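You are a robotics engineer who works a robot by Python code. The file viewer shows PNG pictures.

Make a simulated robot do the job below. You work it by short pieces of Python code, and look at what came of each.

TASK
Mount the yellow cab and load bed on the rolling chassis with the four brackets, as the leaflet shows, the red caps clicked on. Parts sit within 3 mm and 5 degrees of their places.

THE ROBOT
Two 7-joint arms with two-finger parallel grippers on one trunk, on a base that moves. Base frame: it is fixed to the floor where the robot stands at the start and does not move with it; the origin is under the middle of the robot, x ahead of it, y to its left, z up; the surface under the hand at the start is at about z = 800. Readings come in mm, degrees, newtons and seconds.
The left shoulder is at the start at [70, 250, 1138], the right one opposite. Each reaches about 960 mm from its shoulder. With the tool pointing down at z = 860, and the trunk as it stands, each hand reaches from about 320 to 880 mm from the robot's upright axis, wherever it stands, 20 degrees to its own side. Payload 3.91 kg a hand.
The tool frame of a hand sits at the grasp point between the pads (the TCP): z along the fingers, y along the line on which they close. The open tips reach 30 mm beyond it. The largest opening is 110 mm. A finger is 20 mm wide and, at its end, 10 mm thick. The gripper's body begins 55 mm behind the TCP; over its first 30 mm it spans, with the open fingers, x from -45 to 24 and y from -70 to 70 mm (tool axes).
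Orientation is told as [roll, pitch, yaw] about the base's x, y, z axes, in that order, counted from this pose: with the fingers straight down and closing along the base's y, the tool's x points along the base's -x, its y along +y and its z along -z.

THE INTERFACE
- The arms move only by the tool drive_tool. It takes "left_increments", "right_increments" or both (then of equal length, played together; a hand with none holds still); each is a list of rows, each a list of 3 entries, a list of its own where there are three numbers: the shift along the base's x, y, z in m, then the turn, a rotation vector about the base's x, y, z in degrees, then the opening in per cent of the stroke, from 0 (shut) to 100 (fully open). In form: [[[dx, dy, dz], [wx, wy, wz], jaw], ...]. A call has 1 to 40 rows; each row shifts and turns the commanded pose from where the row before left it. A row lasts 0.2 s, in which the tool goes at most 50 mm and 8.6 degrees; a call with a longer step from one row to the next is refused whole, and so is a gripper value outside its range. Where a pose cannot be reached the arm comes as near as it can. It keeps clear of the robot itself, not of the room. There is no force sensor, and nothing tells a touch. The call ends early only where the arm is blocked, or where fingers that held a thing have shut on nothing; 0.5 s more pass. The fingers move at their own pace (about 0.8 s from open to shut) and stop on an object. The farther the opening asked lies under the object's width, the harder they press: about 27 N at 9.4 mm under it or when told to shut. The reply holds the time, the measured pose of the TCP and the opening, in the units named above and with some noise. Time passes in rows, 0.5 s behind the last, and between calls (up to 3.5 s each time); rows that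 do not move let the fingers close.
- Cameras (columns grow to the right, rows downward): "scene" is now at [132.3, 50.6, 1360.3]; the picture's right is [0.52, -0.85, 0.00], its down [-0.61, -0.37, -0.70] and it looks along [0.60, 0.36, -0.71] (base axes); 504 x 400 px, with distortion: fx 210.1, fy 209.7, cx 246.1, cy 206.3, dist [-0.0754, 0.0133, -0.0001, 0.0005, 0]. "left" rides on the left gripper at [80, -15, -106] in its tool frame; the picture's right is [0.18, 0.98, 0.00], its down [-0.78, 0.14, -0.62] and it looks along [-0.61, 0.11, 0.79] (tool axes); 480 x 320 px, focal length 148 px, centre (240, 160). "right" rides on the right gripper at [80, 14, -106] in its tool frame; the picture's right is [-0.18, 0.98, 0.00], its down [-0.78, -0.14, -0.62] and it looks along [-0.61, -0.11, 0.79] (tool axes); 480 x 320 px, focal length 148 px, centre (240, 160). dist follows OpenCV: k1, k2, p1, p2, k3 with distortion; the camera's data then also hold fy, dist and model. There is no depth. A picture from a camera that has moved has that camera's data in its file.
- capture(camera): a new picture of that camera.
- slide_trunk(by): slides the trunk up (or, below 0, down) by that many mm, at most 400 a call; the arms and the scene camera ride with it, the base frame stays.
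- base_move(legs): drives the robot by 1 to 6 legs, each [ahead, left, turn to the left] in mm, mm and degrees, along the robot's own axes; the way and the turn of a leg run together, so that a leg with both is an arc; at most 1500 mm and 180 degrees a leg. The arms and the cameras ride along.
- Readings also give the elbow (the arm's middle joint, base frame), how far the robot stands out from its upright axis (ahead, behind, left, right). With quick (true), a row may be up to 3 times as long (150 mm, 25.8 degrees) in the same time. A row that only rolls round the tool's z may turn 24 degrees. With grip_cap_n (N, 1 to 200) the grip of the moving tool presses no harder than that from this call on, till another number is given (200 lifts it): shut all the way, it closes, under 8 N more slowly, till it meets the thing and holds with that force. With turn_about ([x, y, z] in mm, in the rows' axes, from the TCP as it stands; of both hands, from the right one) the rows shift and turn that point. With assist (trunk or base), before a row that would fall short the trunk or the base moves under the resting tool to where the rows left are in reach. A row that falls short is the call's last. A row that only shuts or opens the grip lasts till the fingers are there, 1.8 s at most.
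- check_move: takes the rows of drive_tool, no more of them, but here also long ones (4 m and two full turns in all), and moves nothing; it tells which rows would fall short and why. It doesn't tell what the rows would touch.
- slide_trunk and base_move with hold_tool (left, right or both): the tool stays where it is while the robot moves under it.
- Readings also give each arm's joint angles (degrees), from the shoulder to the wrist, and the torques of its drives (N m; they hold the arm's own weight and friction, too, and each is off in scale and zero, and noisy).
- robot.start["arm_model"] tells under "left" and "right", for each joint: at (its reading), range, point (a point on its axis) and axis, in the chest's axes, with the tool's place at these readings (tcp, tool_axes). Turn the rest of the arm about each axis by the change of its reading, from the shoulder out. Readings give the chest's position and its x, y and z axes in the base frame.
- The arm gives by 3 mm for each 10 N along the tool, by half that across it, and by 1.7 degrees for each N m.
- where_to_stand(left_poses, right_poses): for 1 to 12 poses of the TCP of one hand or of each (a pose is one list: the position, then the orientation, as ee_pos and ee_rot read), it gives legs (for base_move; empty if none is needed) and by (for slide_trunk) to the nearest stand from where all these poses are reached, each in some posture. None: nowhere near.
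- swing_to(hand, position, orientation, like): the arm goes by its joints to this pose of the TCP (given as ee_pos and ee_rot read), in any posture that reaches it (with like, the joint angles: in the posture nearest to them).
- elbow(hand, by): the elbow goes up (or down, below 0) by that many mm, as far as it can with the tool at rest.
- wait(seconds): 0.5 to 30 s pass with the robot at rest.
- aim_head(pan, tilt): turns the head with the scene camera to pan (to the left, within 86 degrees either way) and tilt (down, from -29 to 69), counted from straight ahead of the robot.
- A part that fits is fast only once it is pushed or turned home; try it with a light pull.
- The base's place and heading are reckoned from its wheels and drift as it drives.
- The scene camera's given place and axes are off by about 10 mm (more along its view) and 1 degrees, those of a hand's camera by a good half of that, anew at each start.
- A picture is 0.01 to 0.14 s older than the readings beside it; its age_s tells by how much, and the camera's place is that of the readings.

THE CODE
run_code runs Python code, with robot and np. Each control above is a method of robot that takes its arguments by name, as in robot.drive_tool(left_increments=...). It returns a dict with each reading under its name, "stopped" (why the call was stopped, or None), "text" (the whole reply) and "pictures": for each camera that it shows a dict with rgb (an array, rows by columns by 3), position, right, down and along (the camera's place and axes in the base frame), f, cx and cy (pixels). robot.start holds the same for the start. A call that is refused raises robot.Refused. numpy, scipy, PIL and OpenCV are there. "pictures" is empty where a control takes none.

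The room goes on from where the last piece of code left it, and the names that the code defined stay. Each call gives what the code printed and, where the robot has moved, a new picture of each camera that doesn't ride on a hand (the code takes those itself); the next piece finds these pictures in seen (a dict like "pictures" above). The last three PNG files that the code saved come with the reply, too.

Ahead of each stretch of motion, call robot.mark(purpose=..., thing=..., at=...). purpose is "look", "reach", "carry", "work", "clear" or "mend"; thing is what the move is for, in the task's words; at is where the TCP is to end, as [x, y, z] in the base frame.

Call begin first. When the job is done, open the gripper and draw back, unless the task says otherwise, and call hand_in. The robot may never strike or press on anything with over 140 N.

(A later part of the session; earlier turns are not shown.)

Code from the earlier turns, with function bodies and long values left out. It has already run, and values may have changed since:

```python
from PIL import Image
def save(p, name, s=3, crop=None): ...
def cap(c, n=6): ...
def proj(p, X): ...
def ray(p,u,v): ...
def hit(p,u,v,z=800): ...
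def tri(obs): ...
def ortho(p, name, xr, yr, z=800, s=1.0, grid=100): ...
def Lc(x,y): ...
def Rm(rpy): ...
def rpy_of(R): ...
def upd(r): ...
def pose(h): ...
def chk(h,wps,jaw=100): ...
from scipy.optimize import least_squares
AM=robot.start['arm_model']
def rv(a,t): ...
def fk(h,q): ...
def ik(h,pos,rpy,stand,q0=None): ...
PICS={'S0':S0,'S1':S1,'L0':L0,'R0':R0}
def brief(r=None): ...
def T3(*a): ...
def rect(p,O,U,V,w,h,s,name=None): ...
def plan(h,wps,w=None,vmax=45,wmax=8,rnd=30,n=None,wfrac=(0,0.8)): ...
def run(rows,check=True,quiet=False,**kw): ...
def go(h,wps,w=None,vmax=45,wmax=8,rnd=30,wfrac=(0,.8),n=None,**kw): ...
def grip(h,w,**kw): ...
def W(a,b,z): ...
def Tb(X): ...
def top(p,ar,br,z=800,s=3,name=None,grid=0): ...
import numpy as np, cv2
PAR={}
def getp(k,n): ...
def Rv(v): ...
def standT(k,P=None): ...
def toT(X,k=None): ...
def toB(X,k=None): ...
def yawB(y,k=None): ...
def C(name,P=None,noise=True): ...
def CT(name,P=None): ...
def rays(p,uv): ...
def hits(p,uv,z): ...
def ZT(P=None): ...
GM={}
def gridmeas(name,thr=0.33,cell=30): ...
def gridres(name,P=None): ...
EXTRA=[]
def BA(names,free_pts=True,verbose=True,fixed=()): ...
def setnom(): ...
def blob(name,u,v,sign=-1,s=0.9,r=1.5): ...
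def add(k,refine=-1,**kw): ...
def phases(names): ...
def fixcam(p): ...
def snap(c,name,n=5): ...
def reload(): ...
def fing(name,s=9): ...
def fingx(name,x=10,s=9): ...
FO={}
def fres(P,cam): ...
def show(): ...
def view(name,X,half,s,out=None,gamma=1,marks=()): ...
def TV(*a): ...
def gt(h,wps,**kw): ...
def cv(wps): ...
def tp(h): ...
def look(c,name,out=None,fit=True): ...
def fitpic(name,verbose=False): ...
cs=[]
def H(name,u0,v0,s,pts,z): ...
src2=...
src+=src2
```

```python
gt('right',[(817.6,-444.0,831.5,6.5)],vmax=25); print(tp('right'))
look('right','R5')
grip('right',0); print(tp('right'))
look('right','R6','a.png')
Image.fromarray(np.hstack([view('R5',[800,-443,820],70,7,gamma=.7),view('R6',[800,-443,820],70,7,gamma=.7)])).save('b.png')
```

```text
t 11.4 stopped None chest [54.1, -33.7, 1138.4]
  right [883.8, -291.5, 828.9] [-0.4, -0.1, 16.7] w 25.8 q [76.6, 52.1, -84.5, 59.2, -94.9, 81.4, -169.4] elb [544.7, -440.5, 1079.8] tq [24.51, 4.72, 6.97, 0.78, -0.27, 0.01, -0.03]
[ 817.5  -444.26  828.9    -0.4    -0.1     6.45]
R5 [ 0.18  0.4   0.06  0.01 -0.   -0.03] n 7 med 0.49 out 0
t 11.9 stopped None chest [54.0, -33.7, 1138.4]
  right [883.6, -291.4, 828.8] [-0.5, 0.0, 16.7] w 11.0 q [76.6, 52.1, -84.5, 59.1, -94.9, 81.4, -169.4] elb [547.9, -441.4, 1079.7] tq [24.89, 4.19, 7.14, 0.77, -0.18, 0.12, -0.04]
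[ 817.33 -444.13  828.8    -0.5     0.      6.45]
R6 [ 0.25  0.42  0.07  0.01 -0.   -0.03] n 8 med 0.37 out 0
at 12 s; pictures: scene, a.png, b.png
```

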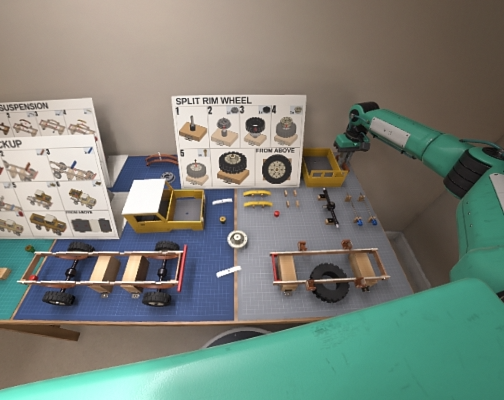

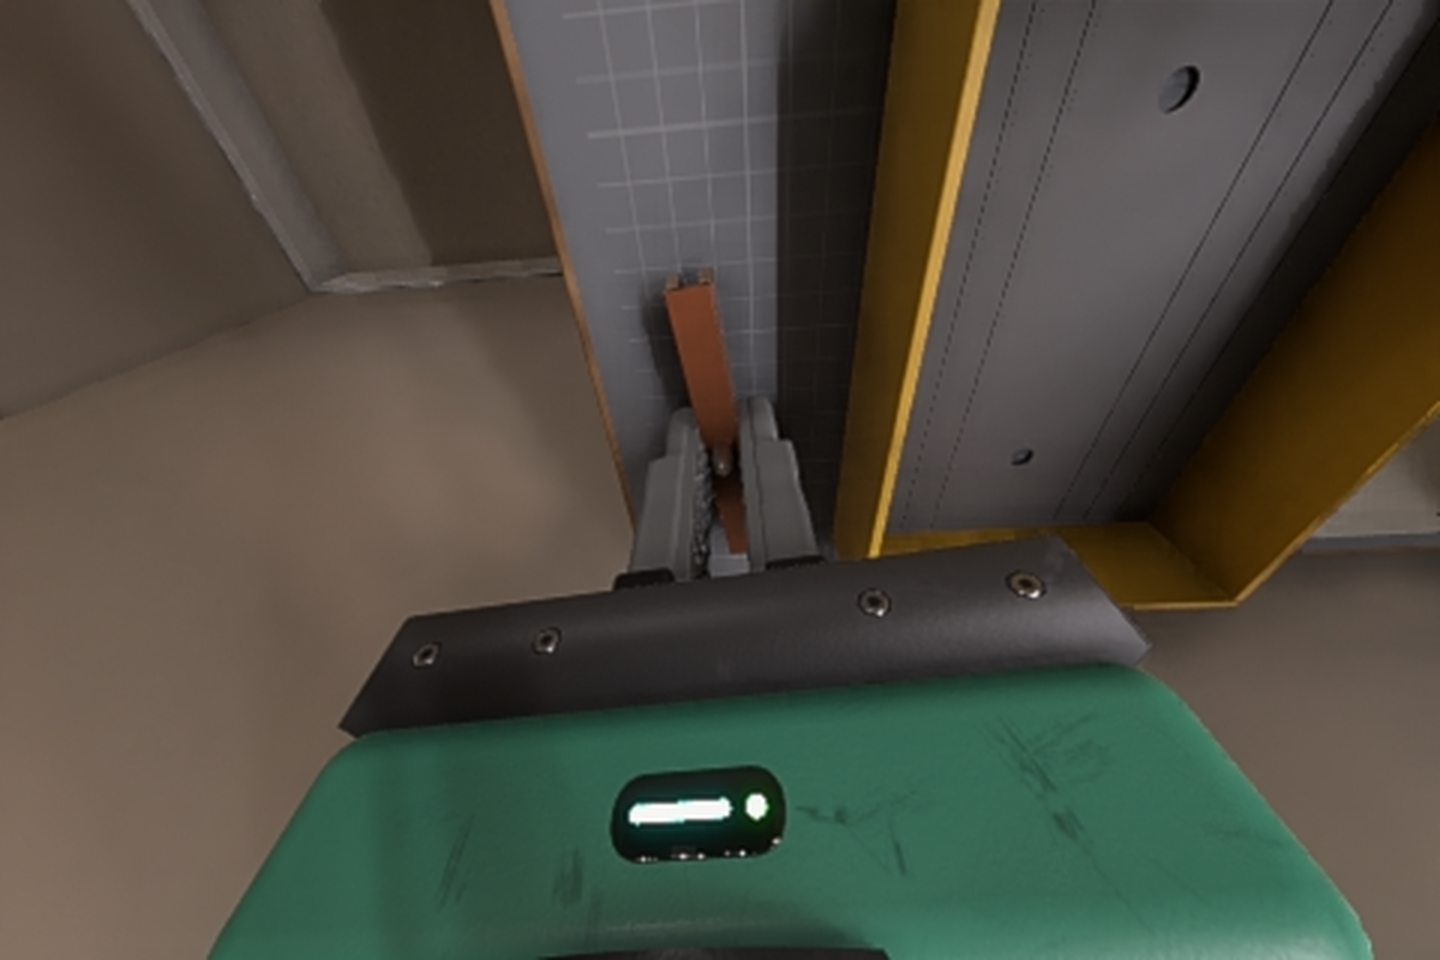

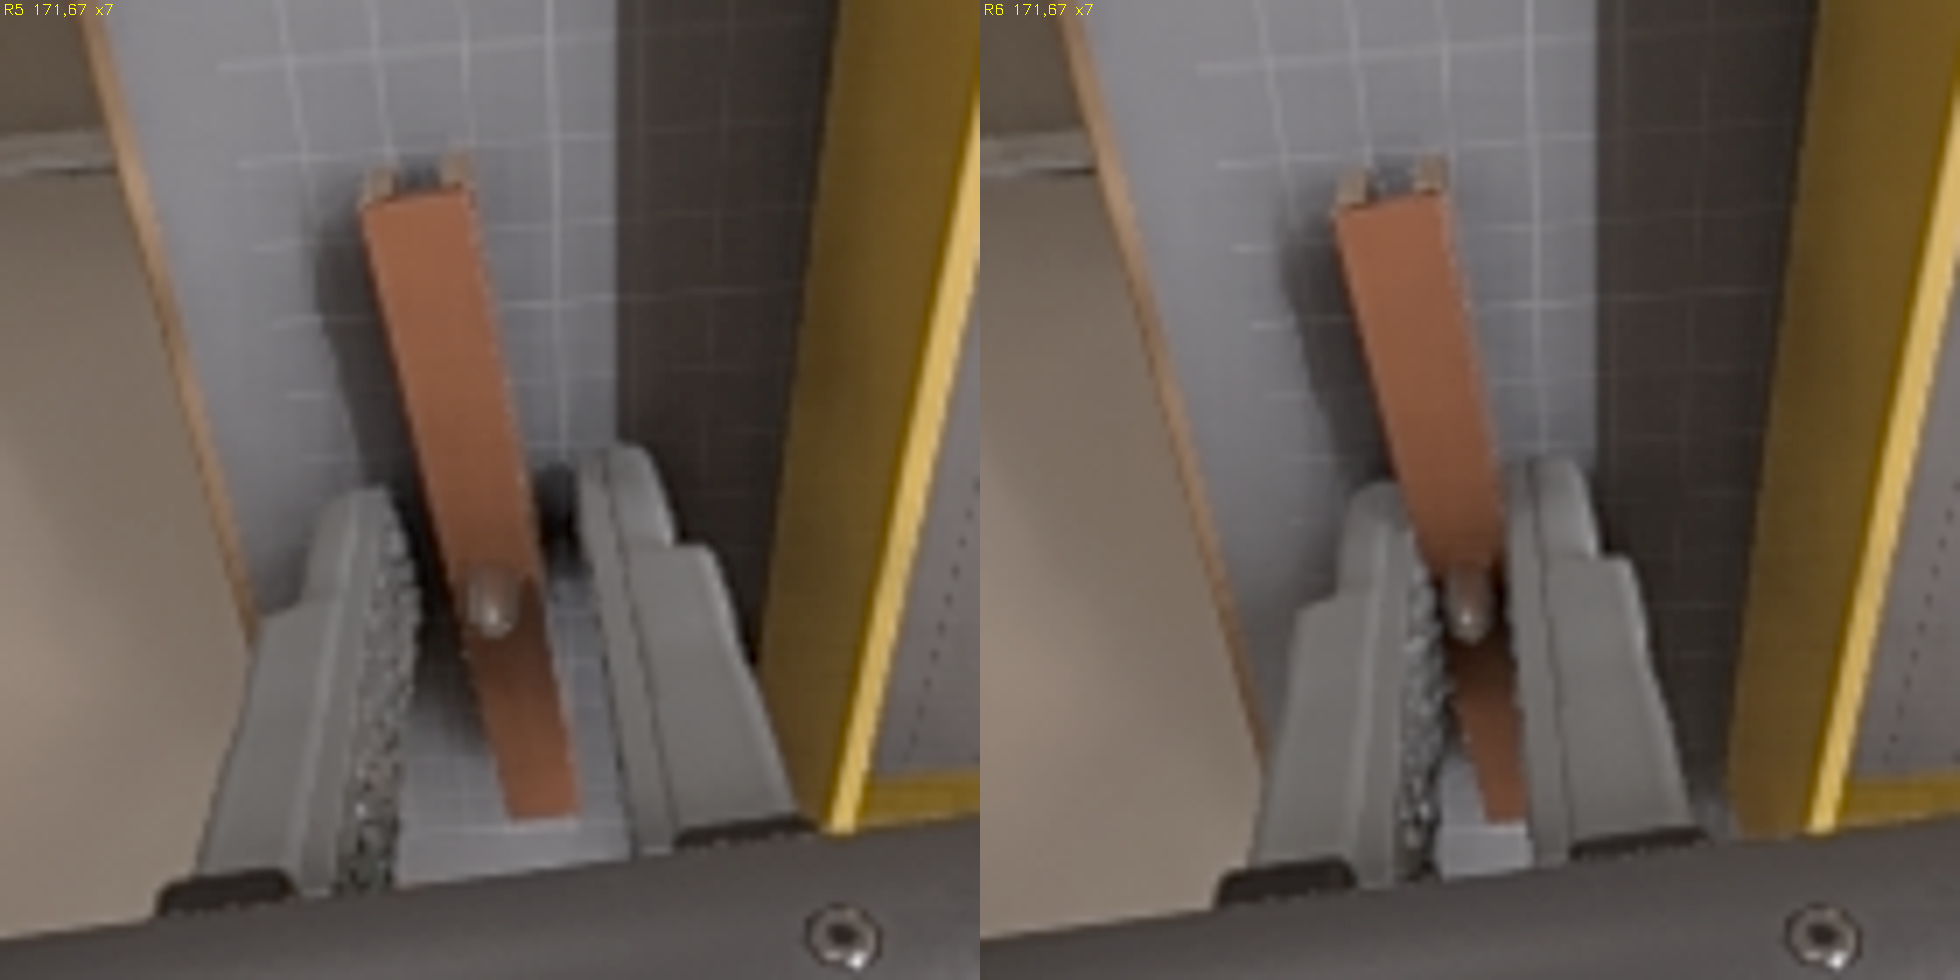

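```python
for a,b in [((362,232),(358,210)),((462,218),(468,190)),((527,884),(510,822)),((600,872),(580,815)),((487,637),(493,613))]:
    print(TV(('R4',184,61,9,*a),('R5',171,67,7,*b)))
def inhand(name,X): q=C(name); return (np.asarray(X)-q['T'])@q['RT']
for z in (811.5,813.5):
    X=H('R6',171,67,7,[(1334-980,213),(1444-980,193),(1488-980,825),(1522-980,822)],z); print(z,inhand('R6',X))
print(inhand('R6',H('R6',171,67,7,[(1345-980,172),(1445-980,155)],797.5)))
def top(name,ar,br,z=800,s=3,out=None,grid=10,gamma=1):
    im=np.ascontiguousarray(rect(C(name),[ar[1],br[1],z],[0,-1,0],[-1,0,0],br[1]-br[0],ar[1]-ar[0],s))
    im=np.clip(255*(im/255.)**gamma,0,255).astype(np.uint8)
    if grid:
        for x in np.arange(np.ceil(ar[0]/grid)*grid,ar[1],grid):
            r=int(round((ar[1]-x)*s)); cv2.line(im,(0,r),(10,r),(0,255,255),1); cv2.putText(im,'%d'%x,(12,r+4),0,0.4,(255,255,0),1)
        for y in np.arange(np.ceil(br[0]/grid)*grid,br[1],grid):
            c=int(round((br[1]-y)*s)); cv2.line(im,(c,0),(c,10),(0,255,255),1); cv2.putText(im,'%d'%y,(c-12,22),0,0.4,(255,255,0),1)
    if out: Image.fromarray(im).save(out)
    return im
def sv(ims,out,v=False): Image.fromarray((np.vstack if v else np.hstack)(ims)).save(out)
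print(TV(('S0',110,205,9,85,270),('L0',0,0,3,815,134),('S4',0,0,3,54,843),('L1',0,0,3,697,311)))
print(TV(('S0',110,205,9,247,112),('L0',0,0,3,804,249),('S4',0,0,3,106,758),('L1',0,0,3,672,382)))
sv([top(n_,(315,445),(90,530),870,3.6,grid=20) for n_ in('S0','S4','L0')],'a.png',True)
sv([top(n_,(260,680),(720,980),820,2.6,grid=20,gamma=.7) for n_ in('S0','L0','L1')],'b.png')
```

```text
(array([ 766.76, -454.88,  817.73]), [array([0.1, 0. ]), array([-0.2, -0.1])])
(array([ 768.81, -443.67,  805.59]), [array([ 0.1, -0. ]), array([-0.1,  0. ])])
(array([ 874.29, -444.63,  805.66]), [array([-0.1,  0. ]), array([ 0.2, -0. ])])
(array([ 872.11, -432.14,  806.77]), [array([-0.3,  0. ]), array([ 0.3, -0. ])])
(array([ 821.  , -445.14,  815.89]), [array([ 0.6, -0.1]), array([-0.8,  0.1])])
811.5 [[ 50.09  -6.5   17.42]
 [ 49.91   5.76  17.32]
 [-50.17  -6.59  17.44]
 [-50.48  -0.85  17.39]]
813.5 [[ 50.59  -6.18  15.42]
 [ 50.41   5.88  15.32]
 [-47.99  -6.27  15.44]
 [-48.29  -0.62  15.39]]
[[50.92 -6.24 31.42]
 [50.56  5.9  31.32]]
(array([343.75, 507.12, 868.57]), [array([0.1, 0.2]), array([0.1, 0.5]), array([-0.6,  0.5]), array([-0.3,  0.2])])
(array([419.75, 506.09, 868.44]), [array([-0.1,  0.2]), array([-0.4,  0.1]), array([-0.2,  0. ]), array([0.2, 0.2])])
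at 12 s; pictures: a.png
```

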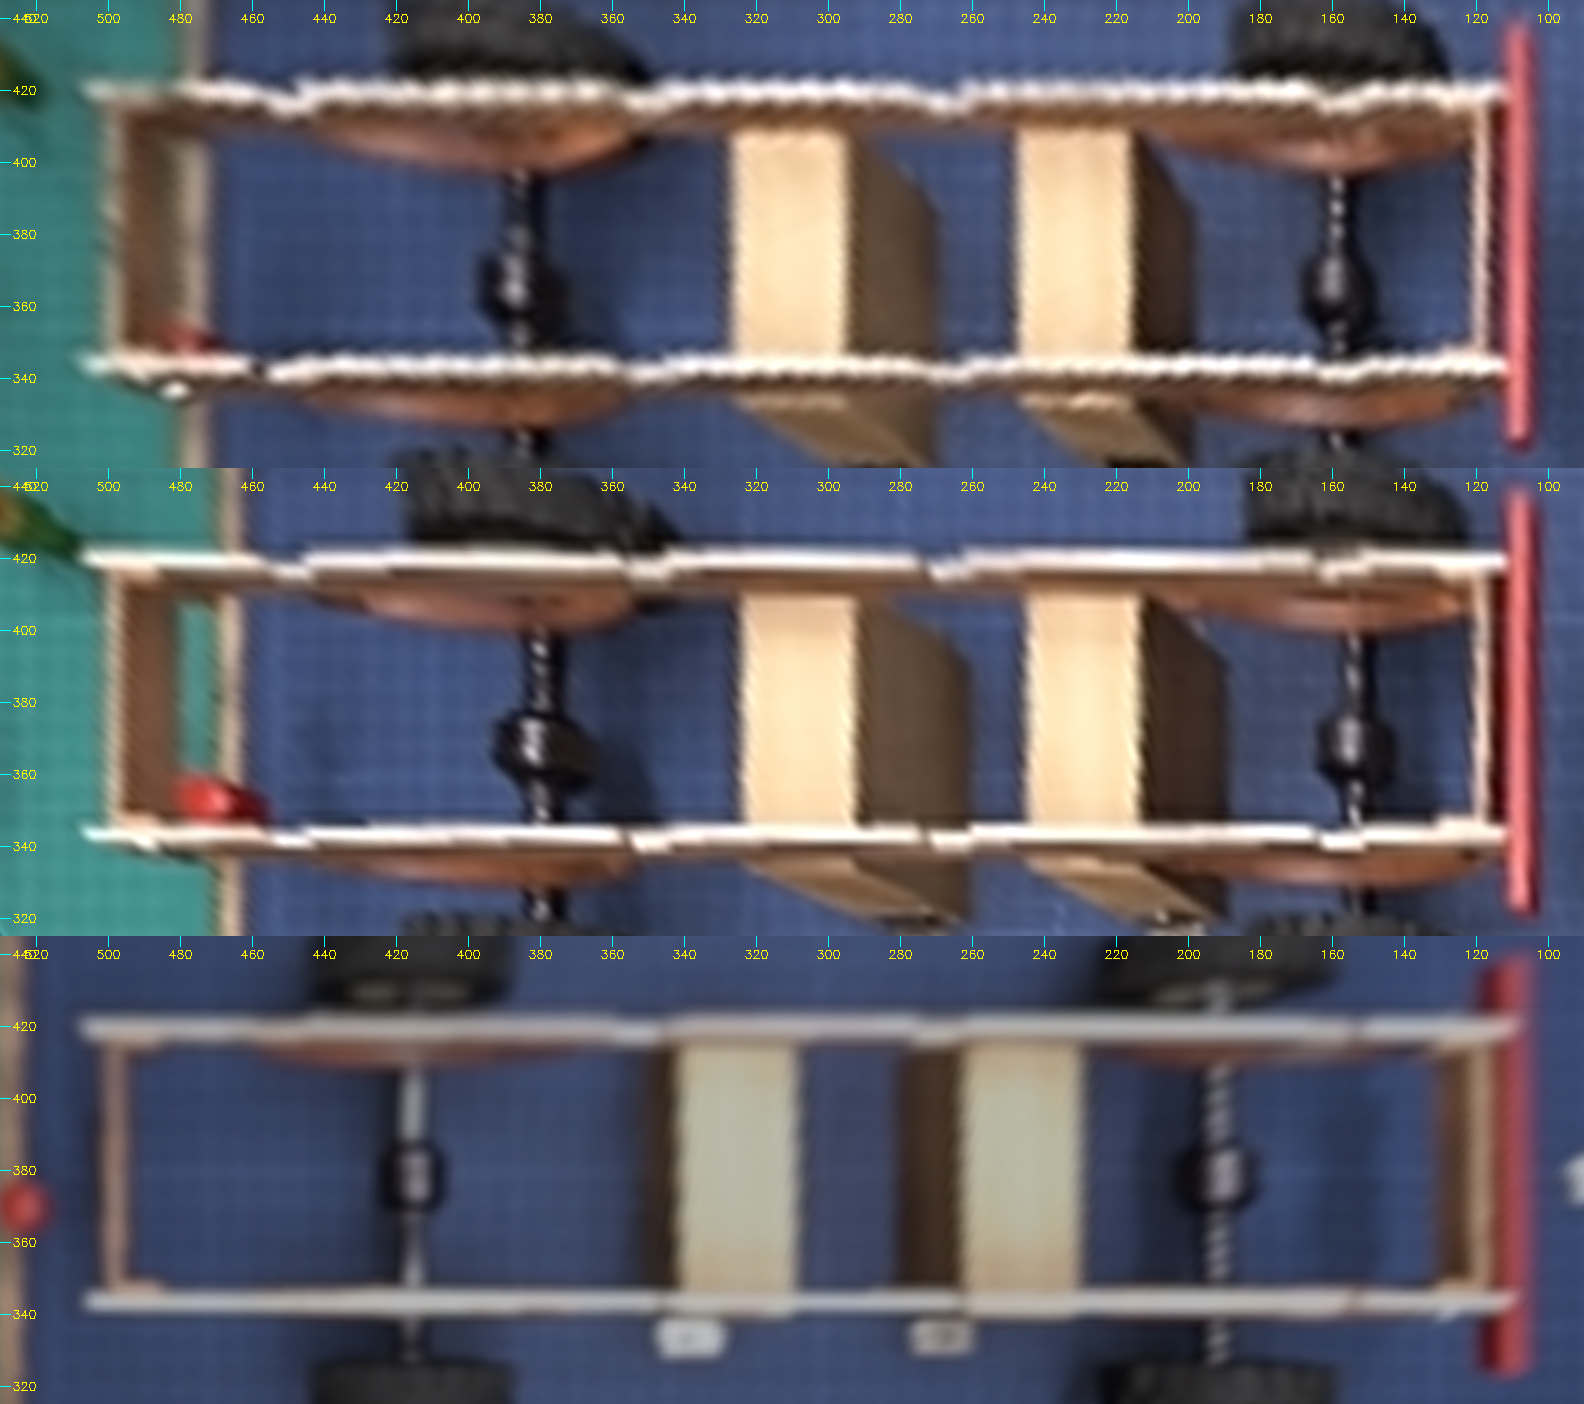

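```python
sv([top(n_,(260,680),(720,980),820,2.5,grid=20,gamma=.7) for n_ in('S0','L0','L1')],'b.png')
sv([view(n_,X,12,20,gamma=.8) for n_,X in [('L0',[370,533,805]),('L0',[410,838,805]),('L0',[575,-147,805]),('R0',[735,340,805])]],'a.png')
sv([view(n_,X,12,20,gamma=.8) for n_,X in [('S4',[370,533,805]),('S0',[410,838,805]),('R0',[575,-147,805]),('R2',[575,-147,805])]],'c.png')
```

```text
at 12 s; pictures: b.png, a.png, c.png
```

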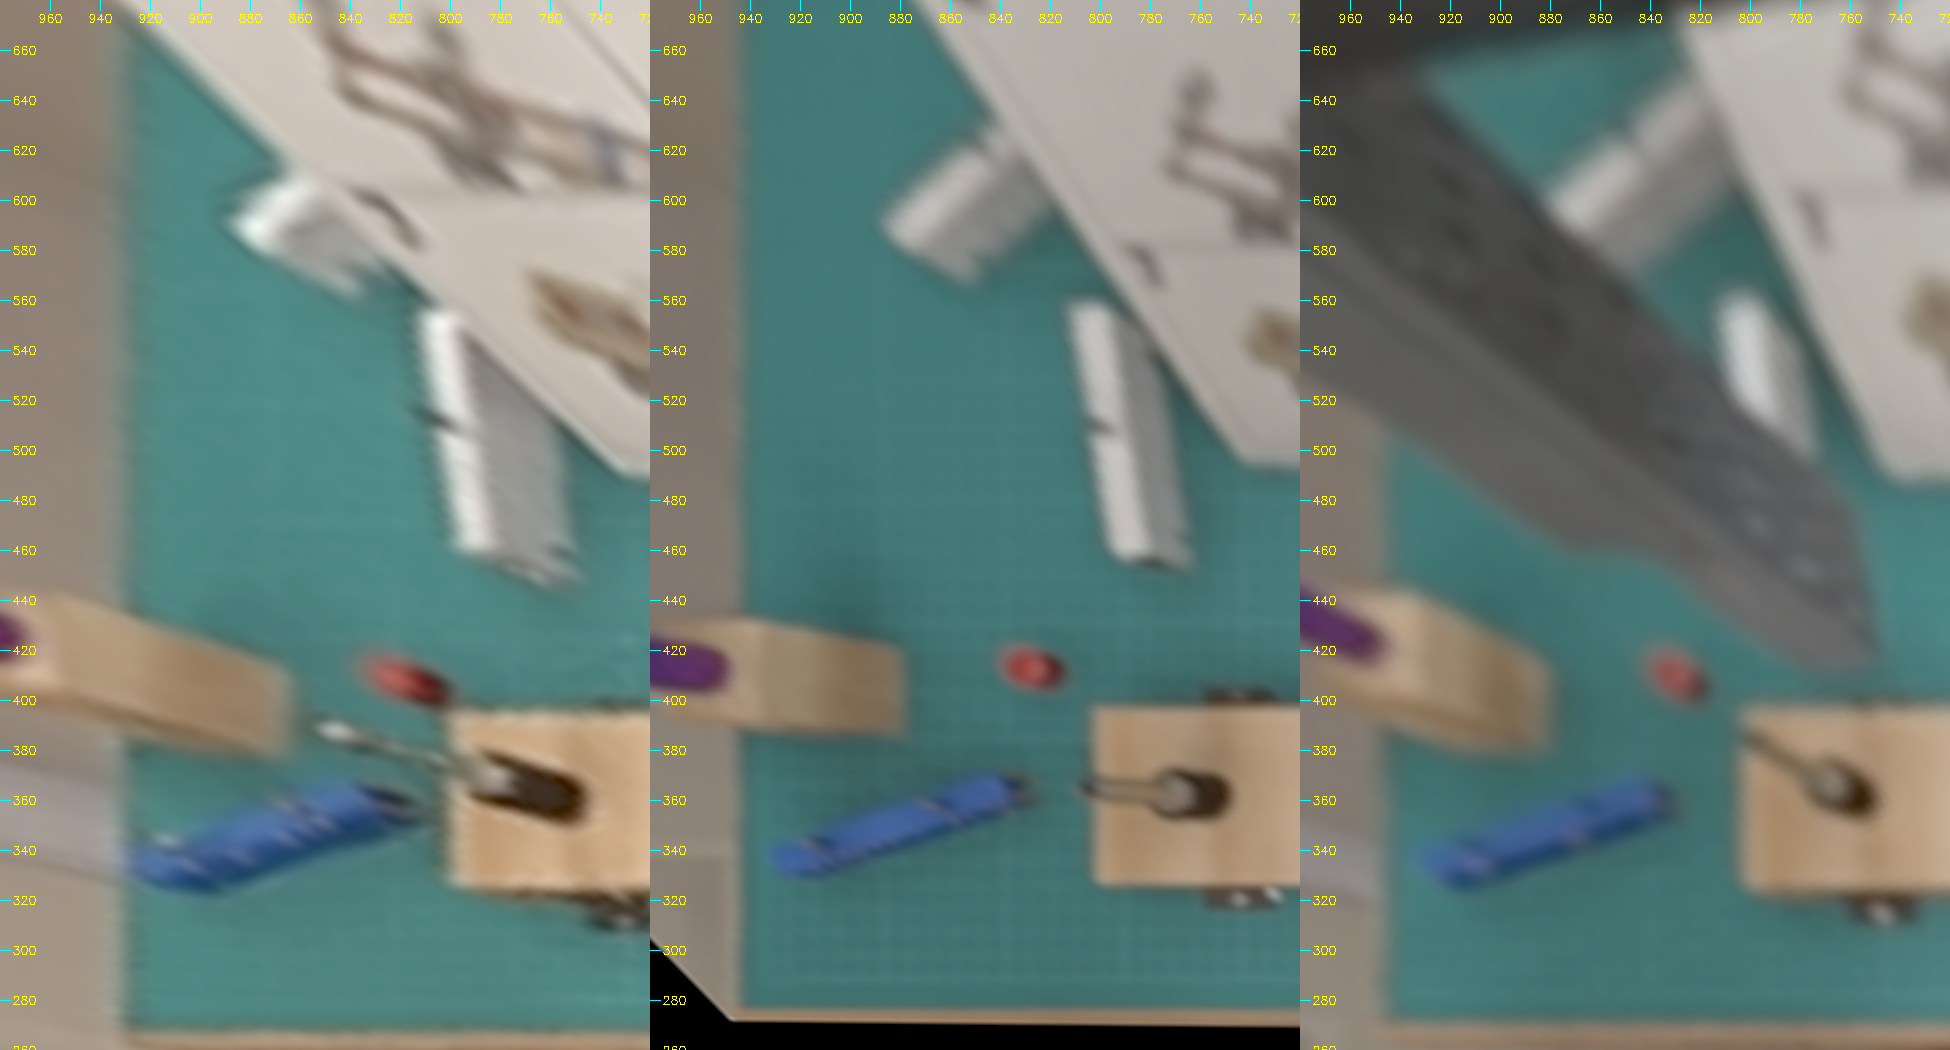

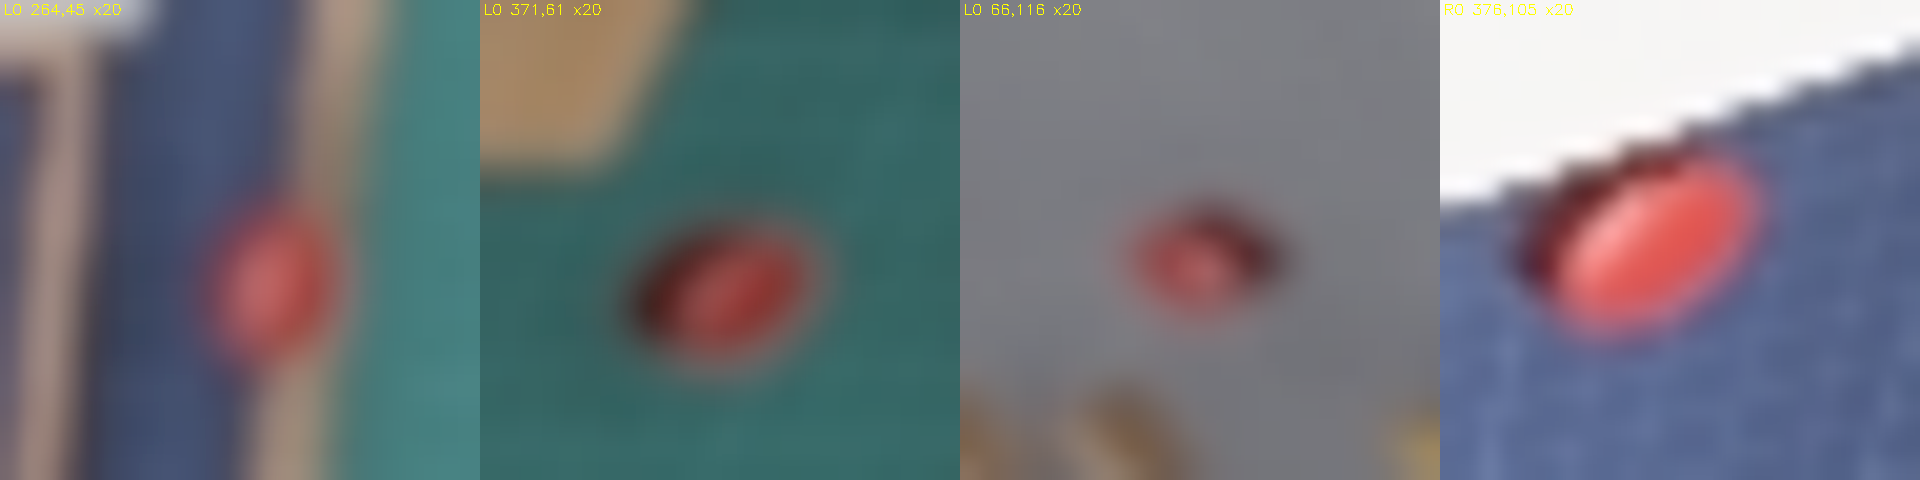

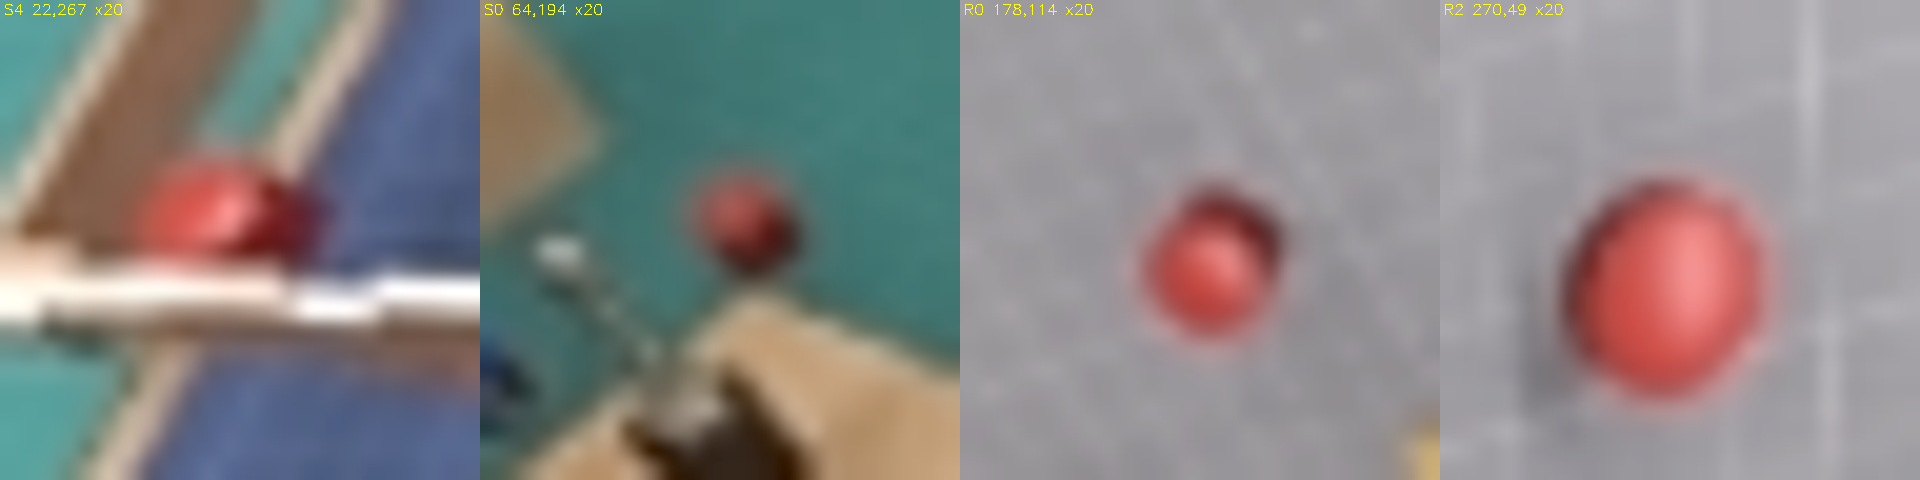

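```python
print('driver top',TV(('S0',0,0,3,130,532),('L0',0,0,3,1400,240),('L1',0,0,3,1036,513)))
print('driver bottom',TV(('S0',0,0,3,163,573),('L0',0,0,3,1298,228),('L1',0,0,3,1007,479)))
print('post top',TV(('S0',0,0,3,204,620),('L0',0,0,3,1156,162),('L1',0,0,3,920,413)))
def box(x0,x1,y0,y1,z0,z1):
    a=[(x0,y0),(x1,y0),(x1,y1),(x0,y1),(x0,y0)]
    return [np.array([(x,y,z) for x,y in a],float) for z in(z0,z1)]+[np.array([(x,y,z0),(x,y,z1)],float) for x,y in a[:4]]
def toolmarks(name,B): q=C(name); return [b@q['RT'].T+q['T'] for b in B]
B=box(-45,24,-70,70,-55,-85)
q=C('L0'); view('S0',q['T']+[0,0,90],80,8,'a.png',.6,toolmarks('L0',B))
q=C('R0'); view('S0',q['T']+[0,0,90],60,10,'b.png',.6,toolmarks('R0',B))
view('L0',q['T']+[0,0,40],60,10,'c.png',.6,toolmarks('R0',B))
```

```text
driver top (array([405.42, 918.36, 925.4 ]), [array([-0.3,  0.1]), array([-1.,  0.]), array([0.1, 0.4])])
driver bottom (array([408.1 , 921.57, 857.46]), [array([0.2, 0. ]), array([ 1.1, -0. ]), array([-0.3, -0.3])])
post top (array([360.99, 758.35, 877.17]), [array([-0.1,  0.1]), array([-0.4, -0.1]), array([0.1, 0.3])])
at 12 s; pictures: a.png, b.png, c.png
```

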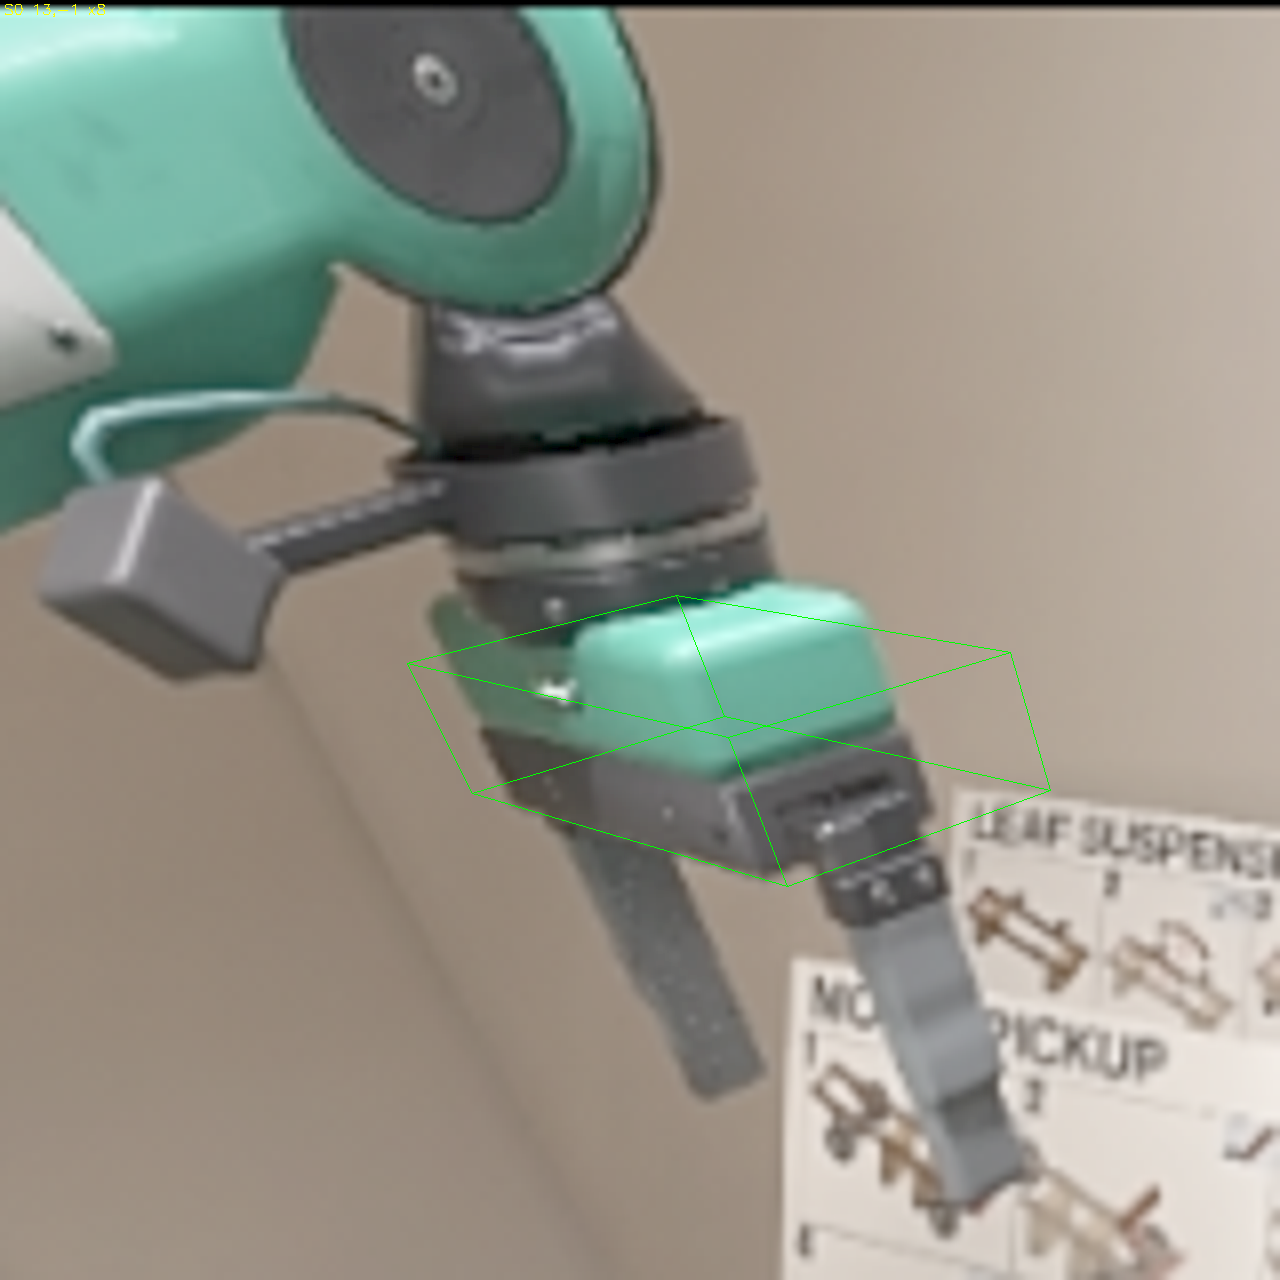

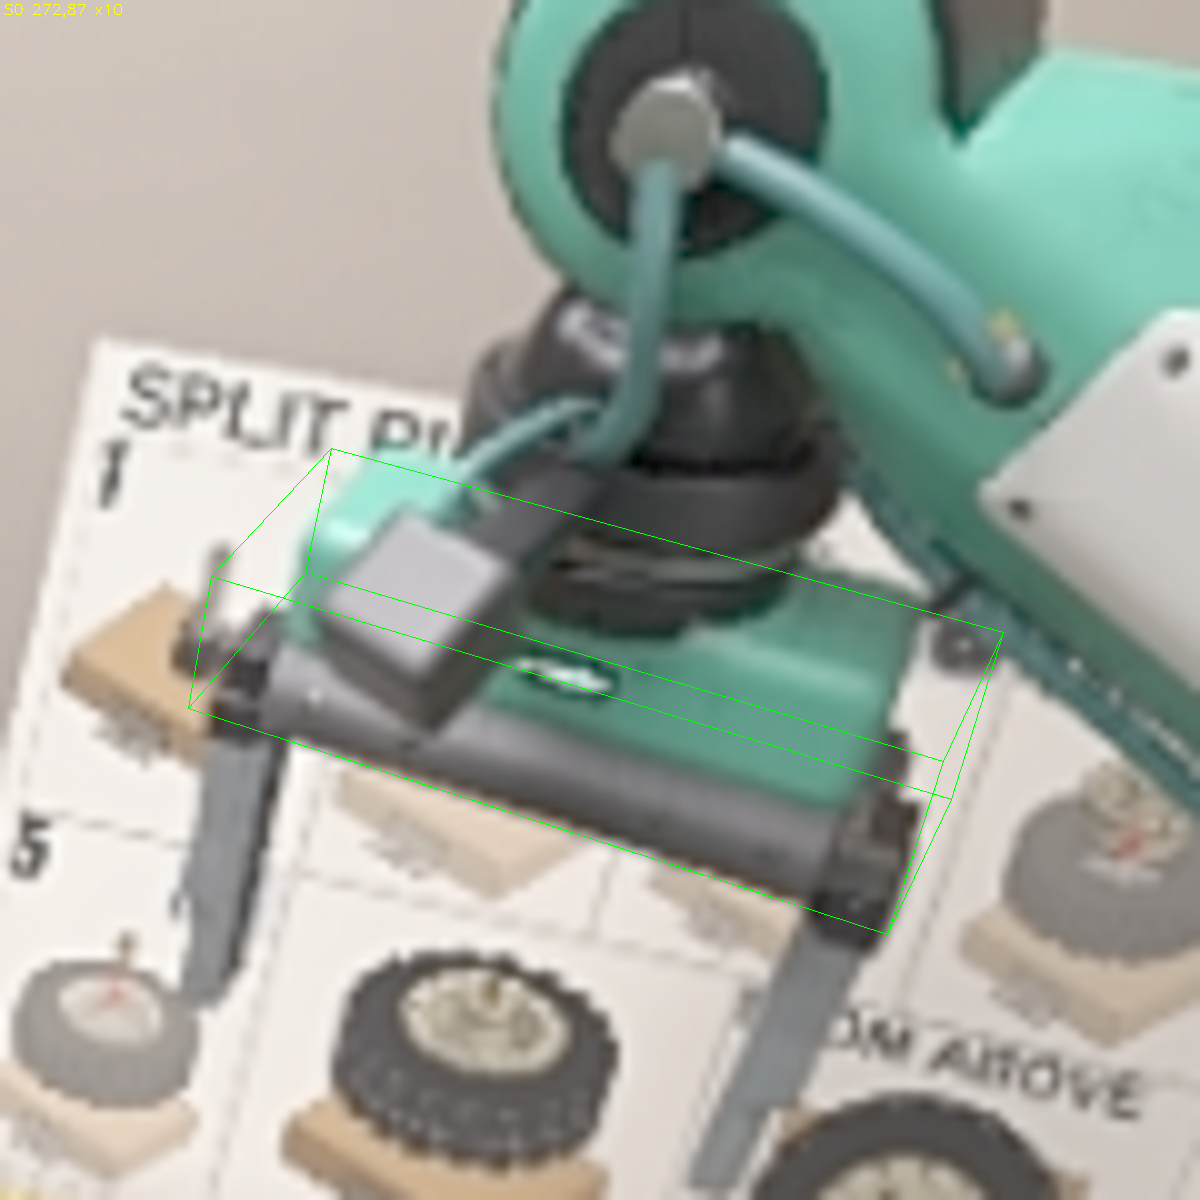

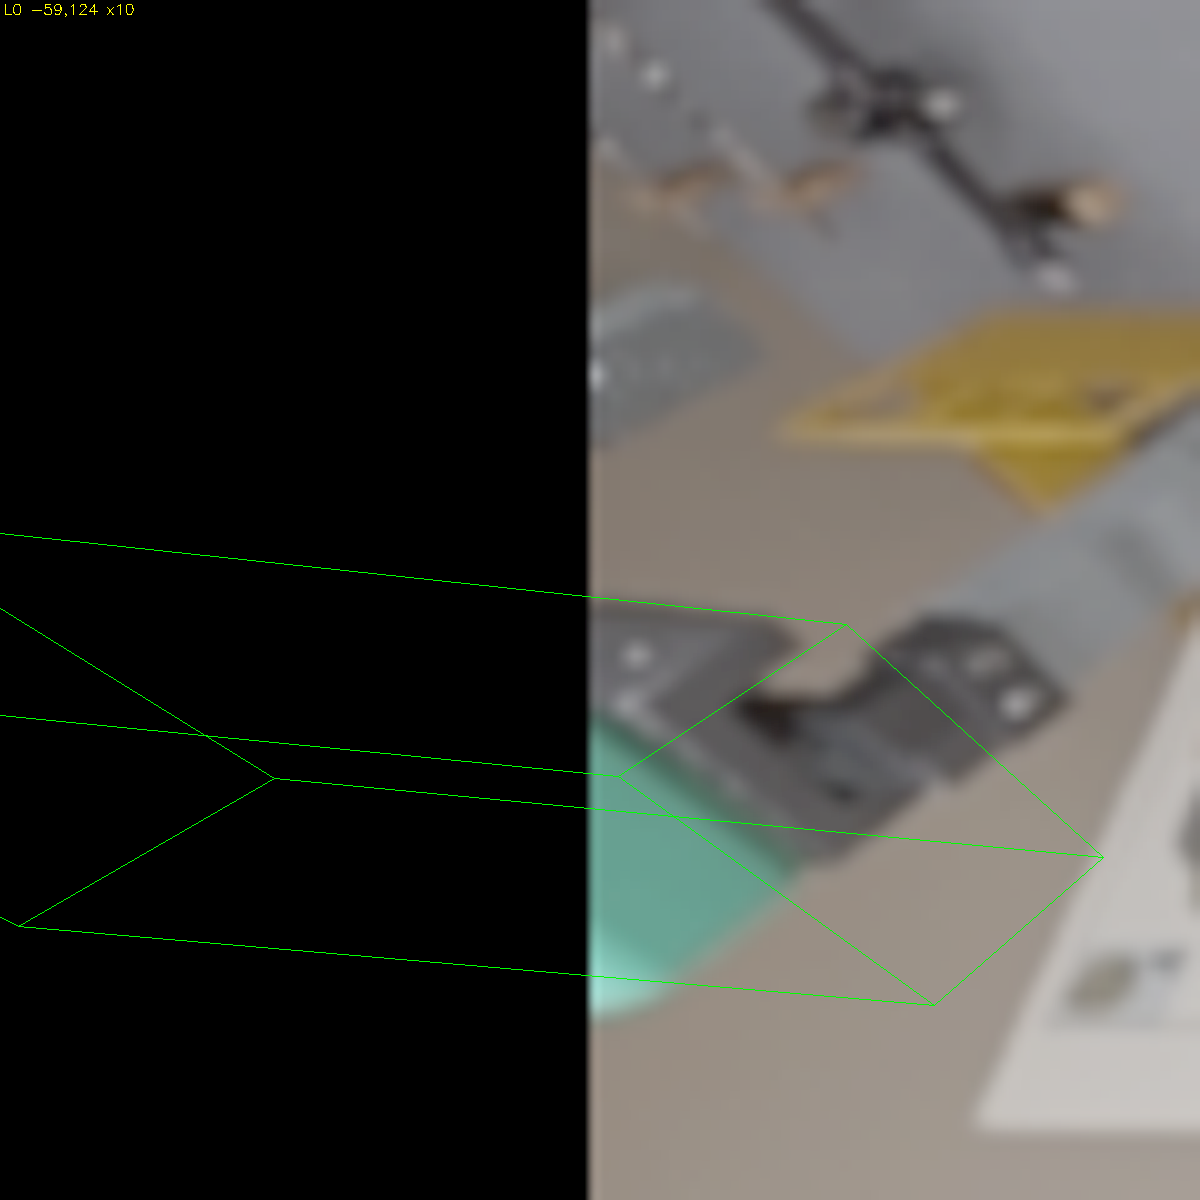

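```python
for z in(0,60,80): print('wall',H('R4',0,0,3,[(400,273),(580,254),(400,288),(580,268)],z)[:,0])
print(TV(('R3',0,0,3,388,318),('R2',0,0,3,412,432),('S4',0,0,1,400,231),('R6',0,0,3,311,291)))
need=[('right','n1',[381.7,159,893],0,-70),('right','bedpick',[770,-395,845],180,30),('right','bedput',[443,385,935],-90,0),('right','cabpick',[525,160,850],-90,0),
('left','blue-',[350,880,832],-72,-60),('left','w1',[509,795,838],9,0),('left','w2',[622,845,838],-45,-60),('left','w2up',[622,845,950],-45,-60),('left','n2',[381.7,269,893],0,60),('left','n2up',[381.7,269,950],0,60),('left','n3',[381.7,352,900],0,60),('left','n4',[381.7,452,900],0,60),('left','cap3',[381.7,352,990],0,60),('left','cap',[370,533,830],-90,-60)]
for st in [(-10,120,20,0),(-10,120,20,60),(-20,130,20,40),(-25,150,20,40)]:
    print(st,toT([st[0],st[1],0]))
    for h,n_,p,y,q7 in need:
        q0=list(AM[h]['at']); q0[6]=q7
        q,e,ez=ik(h,toB(p),[0,0,yawB(y)],st,q0); print('  ',n_,np.round(q),round(e,1),round(ez))
```

```text
wall [904.95 905.6  932.94 931.15]
wall [894.43 895.04 920.72 919.03]
wall [890.92 891.52 916.64 914.99]
(array([  912.06, -1182.74,    99.64]), [array([ 0.3, -0.2]), array([-0.6,  0. ]), array([ 0.3, -0.1]), array([1.1, 0.4])])
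(-10, 120, 20, 0) [ 11.17 119.68   0.  ]
   n1 [  67.   22.  -79.  127. -106.  105.  -69.] 0.0 995
   bedpick [  69.   56.  -67.   51. -103.   87.    3.] 0.0 1058
   bedput [  76.   -9.  -77.   85. -106.  103.   10.] 0.0 1045
   cabpick [  66.   25.  -77.  106. -110.   98.   -3.] 0.0 993
   blue- [ 18.  84. -30.  83.  86. -78. -86.] 0.0 1098
   w1 [ 47.  61. -42.  74.  69. -94.   4.] 0.0 1011
   w2 [ 71.  40. -55.  29.  64. -88. -70.] 0.0 1050
   w2up [ 79.  43. -55.  34.  63. -98. -68.] 0.0 1095
   n2 [  56.   29.  -66.  130.   70. -112.   81.] 0.0 949
   n2up [  65.   29.  -65.  131.   81. -113.   85.] 0.0 998
   n3 [  51.   41.  -56.  133.   72. -113.   69.] 0.0 951
   n4 [  46.   57.  -48.  131.   75. -107.   54.] 0.0 989
   cap3 [-43. 145.  45. 133. 112. -57.  66.] 0.0 1376
   cap [ 28.  67. -39. 126.  68. -95. -51.] 0.0 997
(-10, 120, 20, 60) [ 11.17 119.68   0.  ]
   n1 [  63.   23.  -85.  125. -113.   99.  -72.] 0.0 1032
   bedpick [  63.   53.  -64.   47. -104.   82.    1.] 0.0 1091
   bedput [  71.   -8.  -81.   84. -110.   99.    9.] 0.0 1074
   cabpick [  63.   25.  -81.  103. -115.   93.   -5.] 0.0 1031
   blue- [ 17.  80. -33.  80.  83. -74. -87.] 0.0 1128
   w1 [ 44.  58. -43.  70.  67. -88.   2.] 0.0 1051
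   w2 [ 70.  35. -58.  17.  66. -81. -75.] 0.0 1096
   w2up [ 74.  42. -55.  33.  63. -93. -69.] 0.0 1129
   n2 [  47.   30.  -66.  127.   60. -110.   75.] 0.0 964
   n2up [  56.   30.  -66.  130.   70. -112.   80.] 0.0 1007
   n3 [  43.   42.  -58.  130.   62. -108.   65.] 0.0 982
   n4 [ 43.  58. -55. 129.  68. -98.  52.] 0.0 1043
   cap3 [  57.   42.  -57.  133.   78. -113.   72.] 0.0 1039
   cap [ 23.  64. -42. 122.  61. -89. -53.] 0.0 1036
(-20, 130, 20, 40) [  3.11 131.3    0.  ]
   n1 [  65.   25.  -82.  126. -111.  101.  -73.] 0.0 1021
   bedpick [  67.   53.  -67.   44. -103.   83.   -1.] 0.0 1084
   bedput [  72.   -6.  -80.   86. -108.  101.    8.] 0.0 1063
   cabpick [  64.   26.  -79.  104. -113.   94.   -6.] 0.0 1020
   blue- [ 19.  81. -32.  82.  83. -76. -85.] 0.0 1113
   w1 [ 46.  58. -43.  72.  67. -90.   4.] 0.0 1035
   w2 [ 70.  37. -57.  23.  65. -84. -72.] 0.0 1078
   w2up [ 76.  42. -55.  34.  63. -95. -67.] 0.0 1116
   n2 [  51.   28.  -67.  127.   63. -111.   77.] 0.0 959
   n2up [  62.   28.  -69.  128.   75. -110.   83.] 0.0 1017
   n3 [  47.   39.  -58.  130.   65. -110.   67.] 0.0 969
   n4 [  44.   55.  -53.  129.   69. -103.   54.] 0.0 1015
   cap3 [  62.   40.  -58.  132.   81. -113.   74.] 0.0 1038
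   cap [ 26.  63. -43. 123.  63. -92. -51.] 0.0 1013
(-25, 150, 20, 40) [  1.74 151.87   0.  ]
   n1 [  64.   28.  -82.  128. -111.  100.  -74.] 0.0 1023
   bedpick [  68.   52.  -67.   39. -102.   83.   -5.] 0.0 1086
   bedput [  72.   -3.  -79.   90. -108.  101.    9.] 0.0 1059
   cabpick [  64.   29.  -79.  106. -113.   94.   -7.] 0.0 1023
   blue- [ 17.  81. -32.  86.  83. -75. -81.] 0.0 1117
   w1 [ 45.  58. -43.  75.  67. -91.   7.] 0.0 1032
   w2 [ 67.  39. -55.  32.  64. -85. -66.] 0.0 1066
   w2up [ 74.  43. -53.  40.  63. -97. -63.] 0.0 1106
   n2 [  54.   25.  -70.  125.   64. -110.   80.] 0.0 966
   n2up [  60.   24.  -67.  127.   73. -113.   84.] 0.0 1001
   n3 [  48.   36.  -60.  129.   65. -111.   69.] 0.0 964
   n4 [  45.   52.  -55.  129.   69. -104.   57.] 0.0 1007
   cap3 [  63.   37.  -60.  131.   81. -113.   77.] 0.0 1038
   cap [ 28.  60. -44. 124.  62. -94. -49.] 0.0 1001
at 12 s; pictures: none, as the robot has not moved
```

```python
robot.mark(purpose='carry',thing='brown bracket',at=list(toB([381.7,159,893])))
r=gt('right',[(815,-444,885,5),(790,-440,985,0),(419,-29,975,0)],rnd=60)
if r:
    look('right','R7'); 
    r=upd(robot.base_move(legs=[[-4,191,0]])); STAND=2; PAR[('st',2)]=PAR[('st',1)].copy()
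    r=upd(robot.aim_head(pan=20,tilt=52)); brief()
    snap('right','R8'); snap('left','L3'); snap('scene','S5')
    save(R8,'a.png',3); save(L3,'b.png',3); save(S5,'c.png',3)
    phases(['R8','L3','S5'])
```

```text
t 16.6 stopped None chest [53.1, -31.4, 1136.4]
  right [417.3, 44.3, 976.6] [0.2, -0.1, 10.6] w 11.0 q [89.7, 27.9, -84.3, 130.8, -86.9, 94.2, -67.2] elb [605.0, -280.8, 1140.3] tq [20.39, 0.67, 6.93, -0.24, -0.24, -0.01, -0.1]
R7 [ 0.14  0.55 -0.37  0.05  0.06 -0.11] n 221 med 0.14 out 0
t 19.9 stopped None base [-19.1, 141.0, 20.7] chest [-16.6, 145.8, 1139.5]
left [125.5, 736.4, 1175.1] [-0.2, 0.0, 20.4] w 109.8 q [34.6, 112.5, -10.6, 117.3, 119.0, -103.1, 21.8] elb [-236.5, 724.1, 1271.2] tq [3.59, 15.52, 8.32, -3.03, 0.02, -0.15, 0.01]
right [347.4, 223.9, 975.7] [0.3, -0.1, 10.7] w 11.2 q [89.7, 27.9, -84.2, 130.9, -86.8, 94.2, -67.1] elb [532.6, -99.1, 1136.6] tq [20.74, 0.69, 6.98, -0.44, -0.15, 0.07, -0.07]
R8 ['0:43 0.2(0.95)', '1:44 3.1(0.98)', '2:43 0.1(0.99)', '3:63 1.7(0.96)']
L3 ['2:7 0.7(0.95)', '3:9 -0.9(0.98)', '4:6 0.8(0.96)', '5:8 -0.1(0.99)']
S5 ['0:41 0.0(0.95)', '1:56 0.1(0.99)', '2:25 0.1(0.98)', '3:33 0.3(0.99)', '4:5 -0.2(0.95)', '5:3 0.4(0.96)']
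at 20 s; pictures: scene, a.png, b.png, c.png
```

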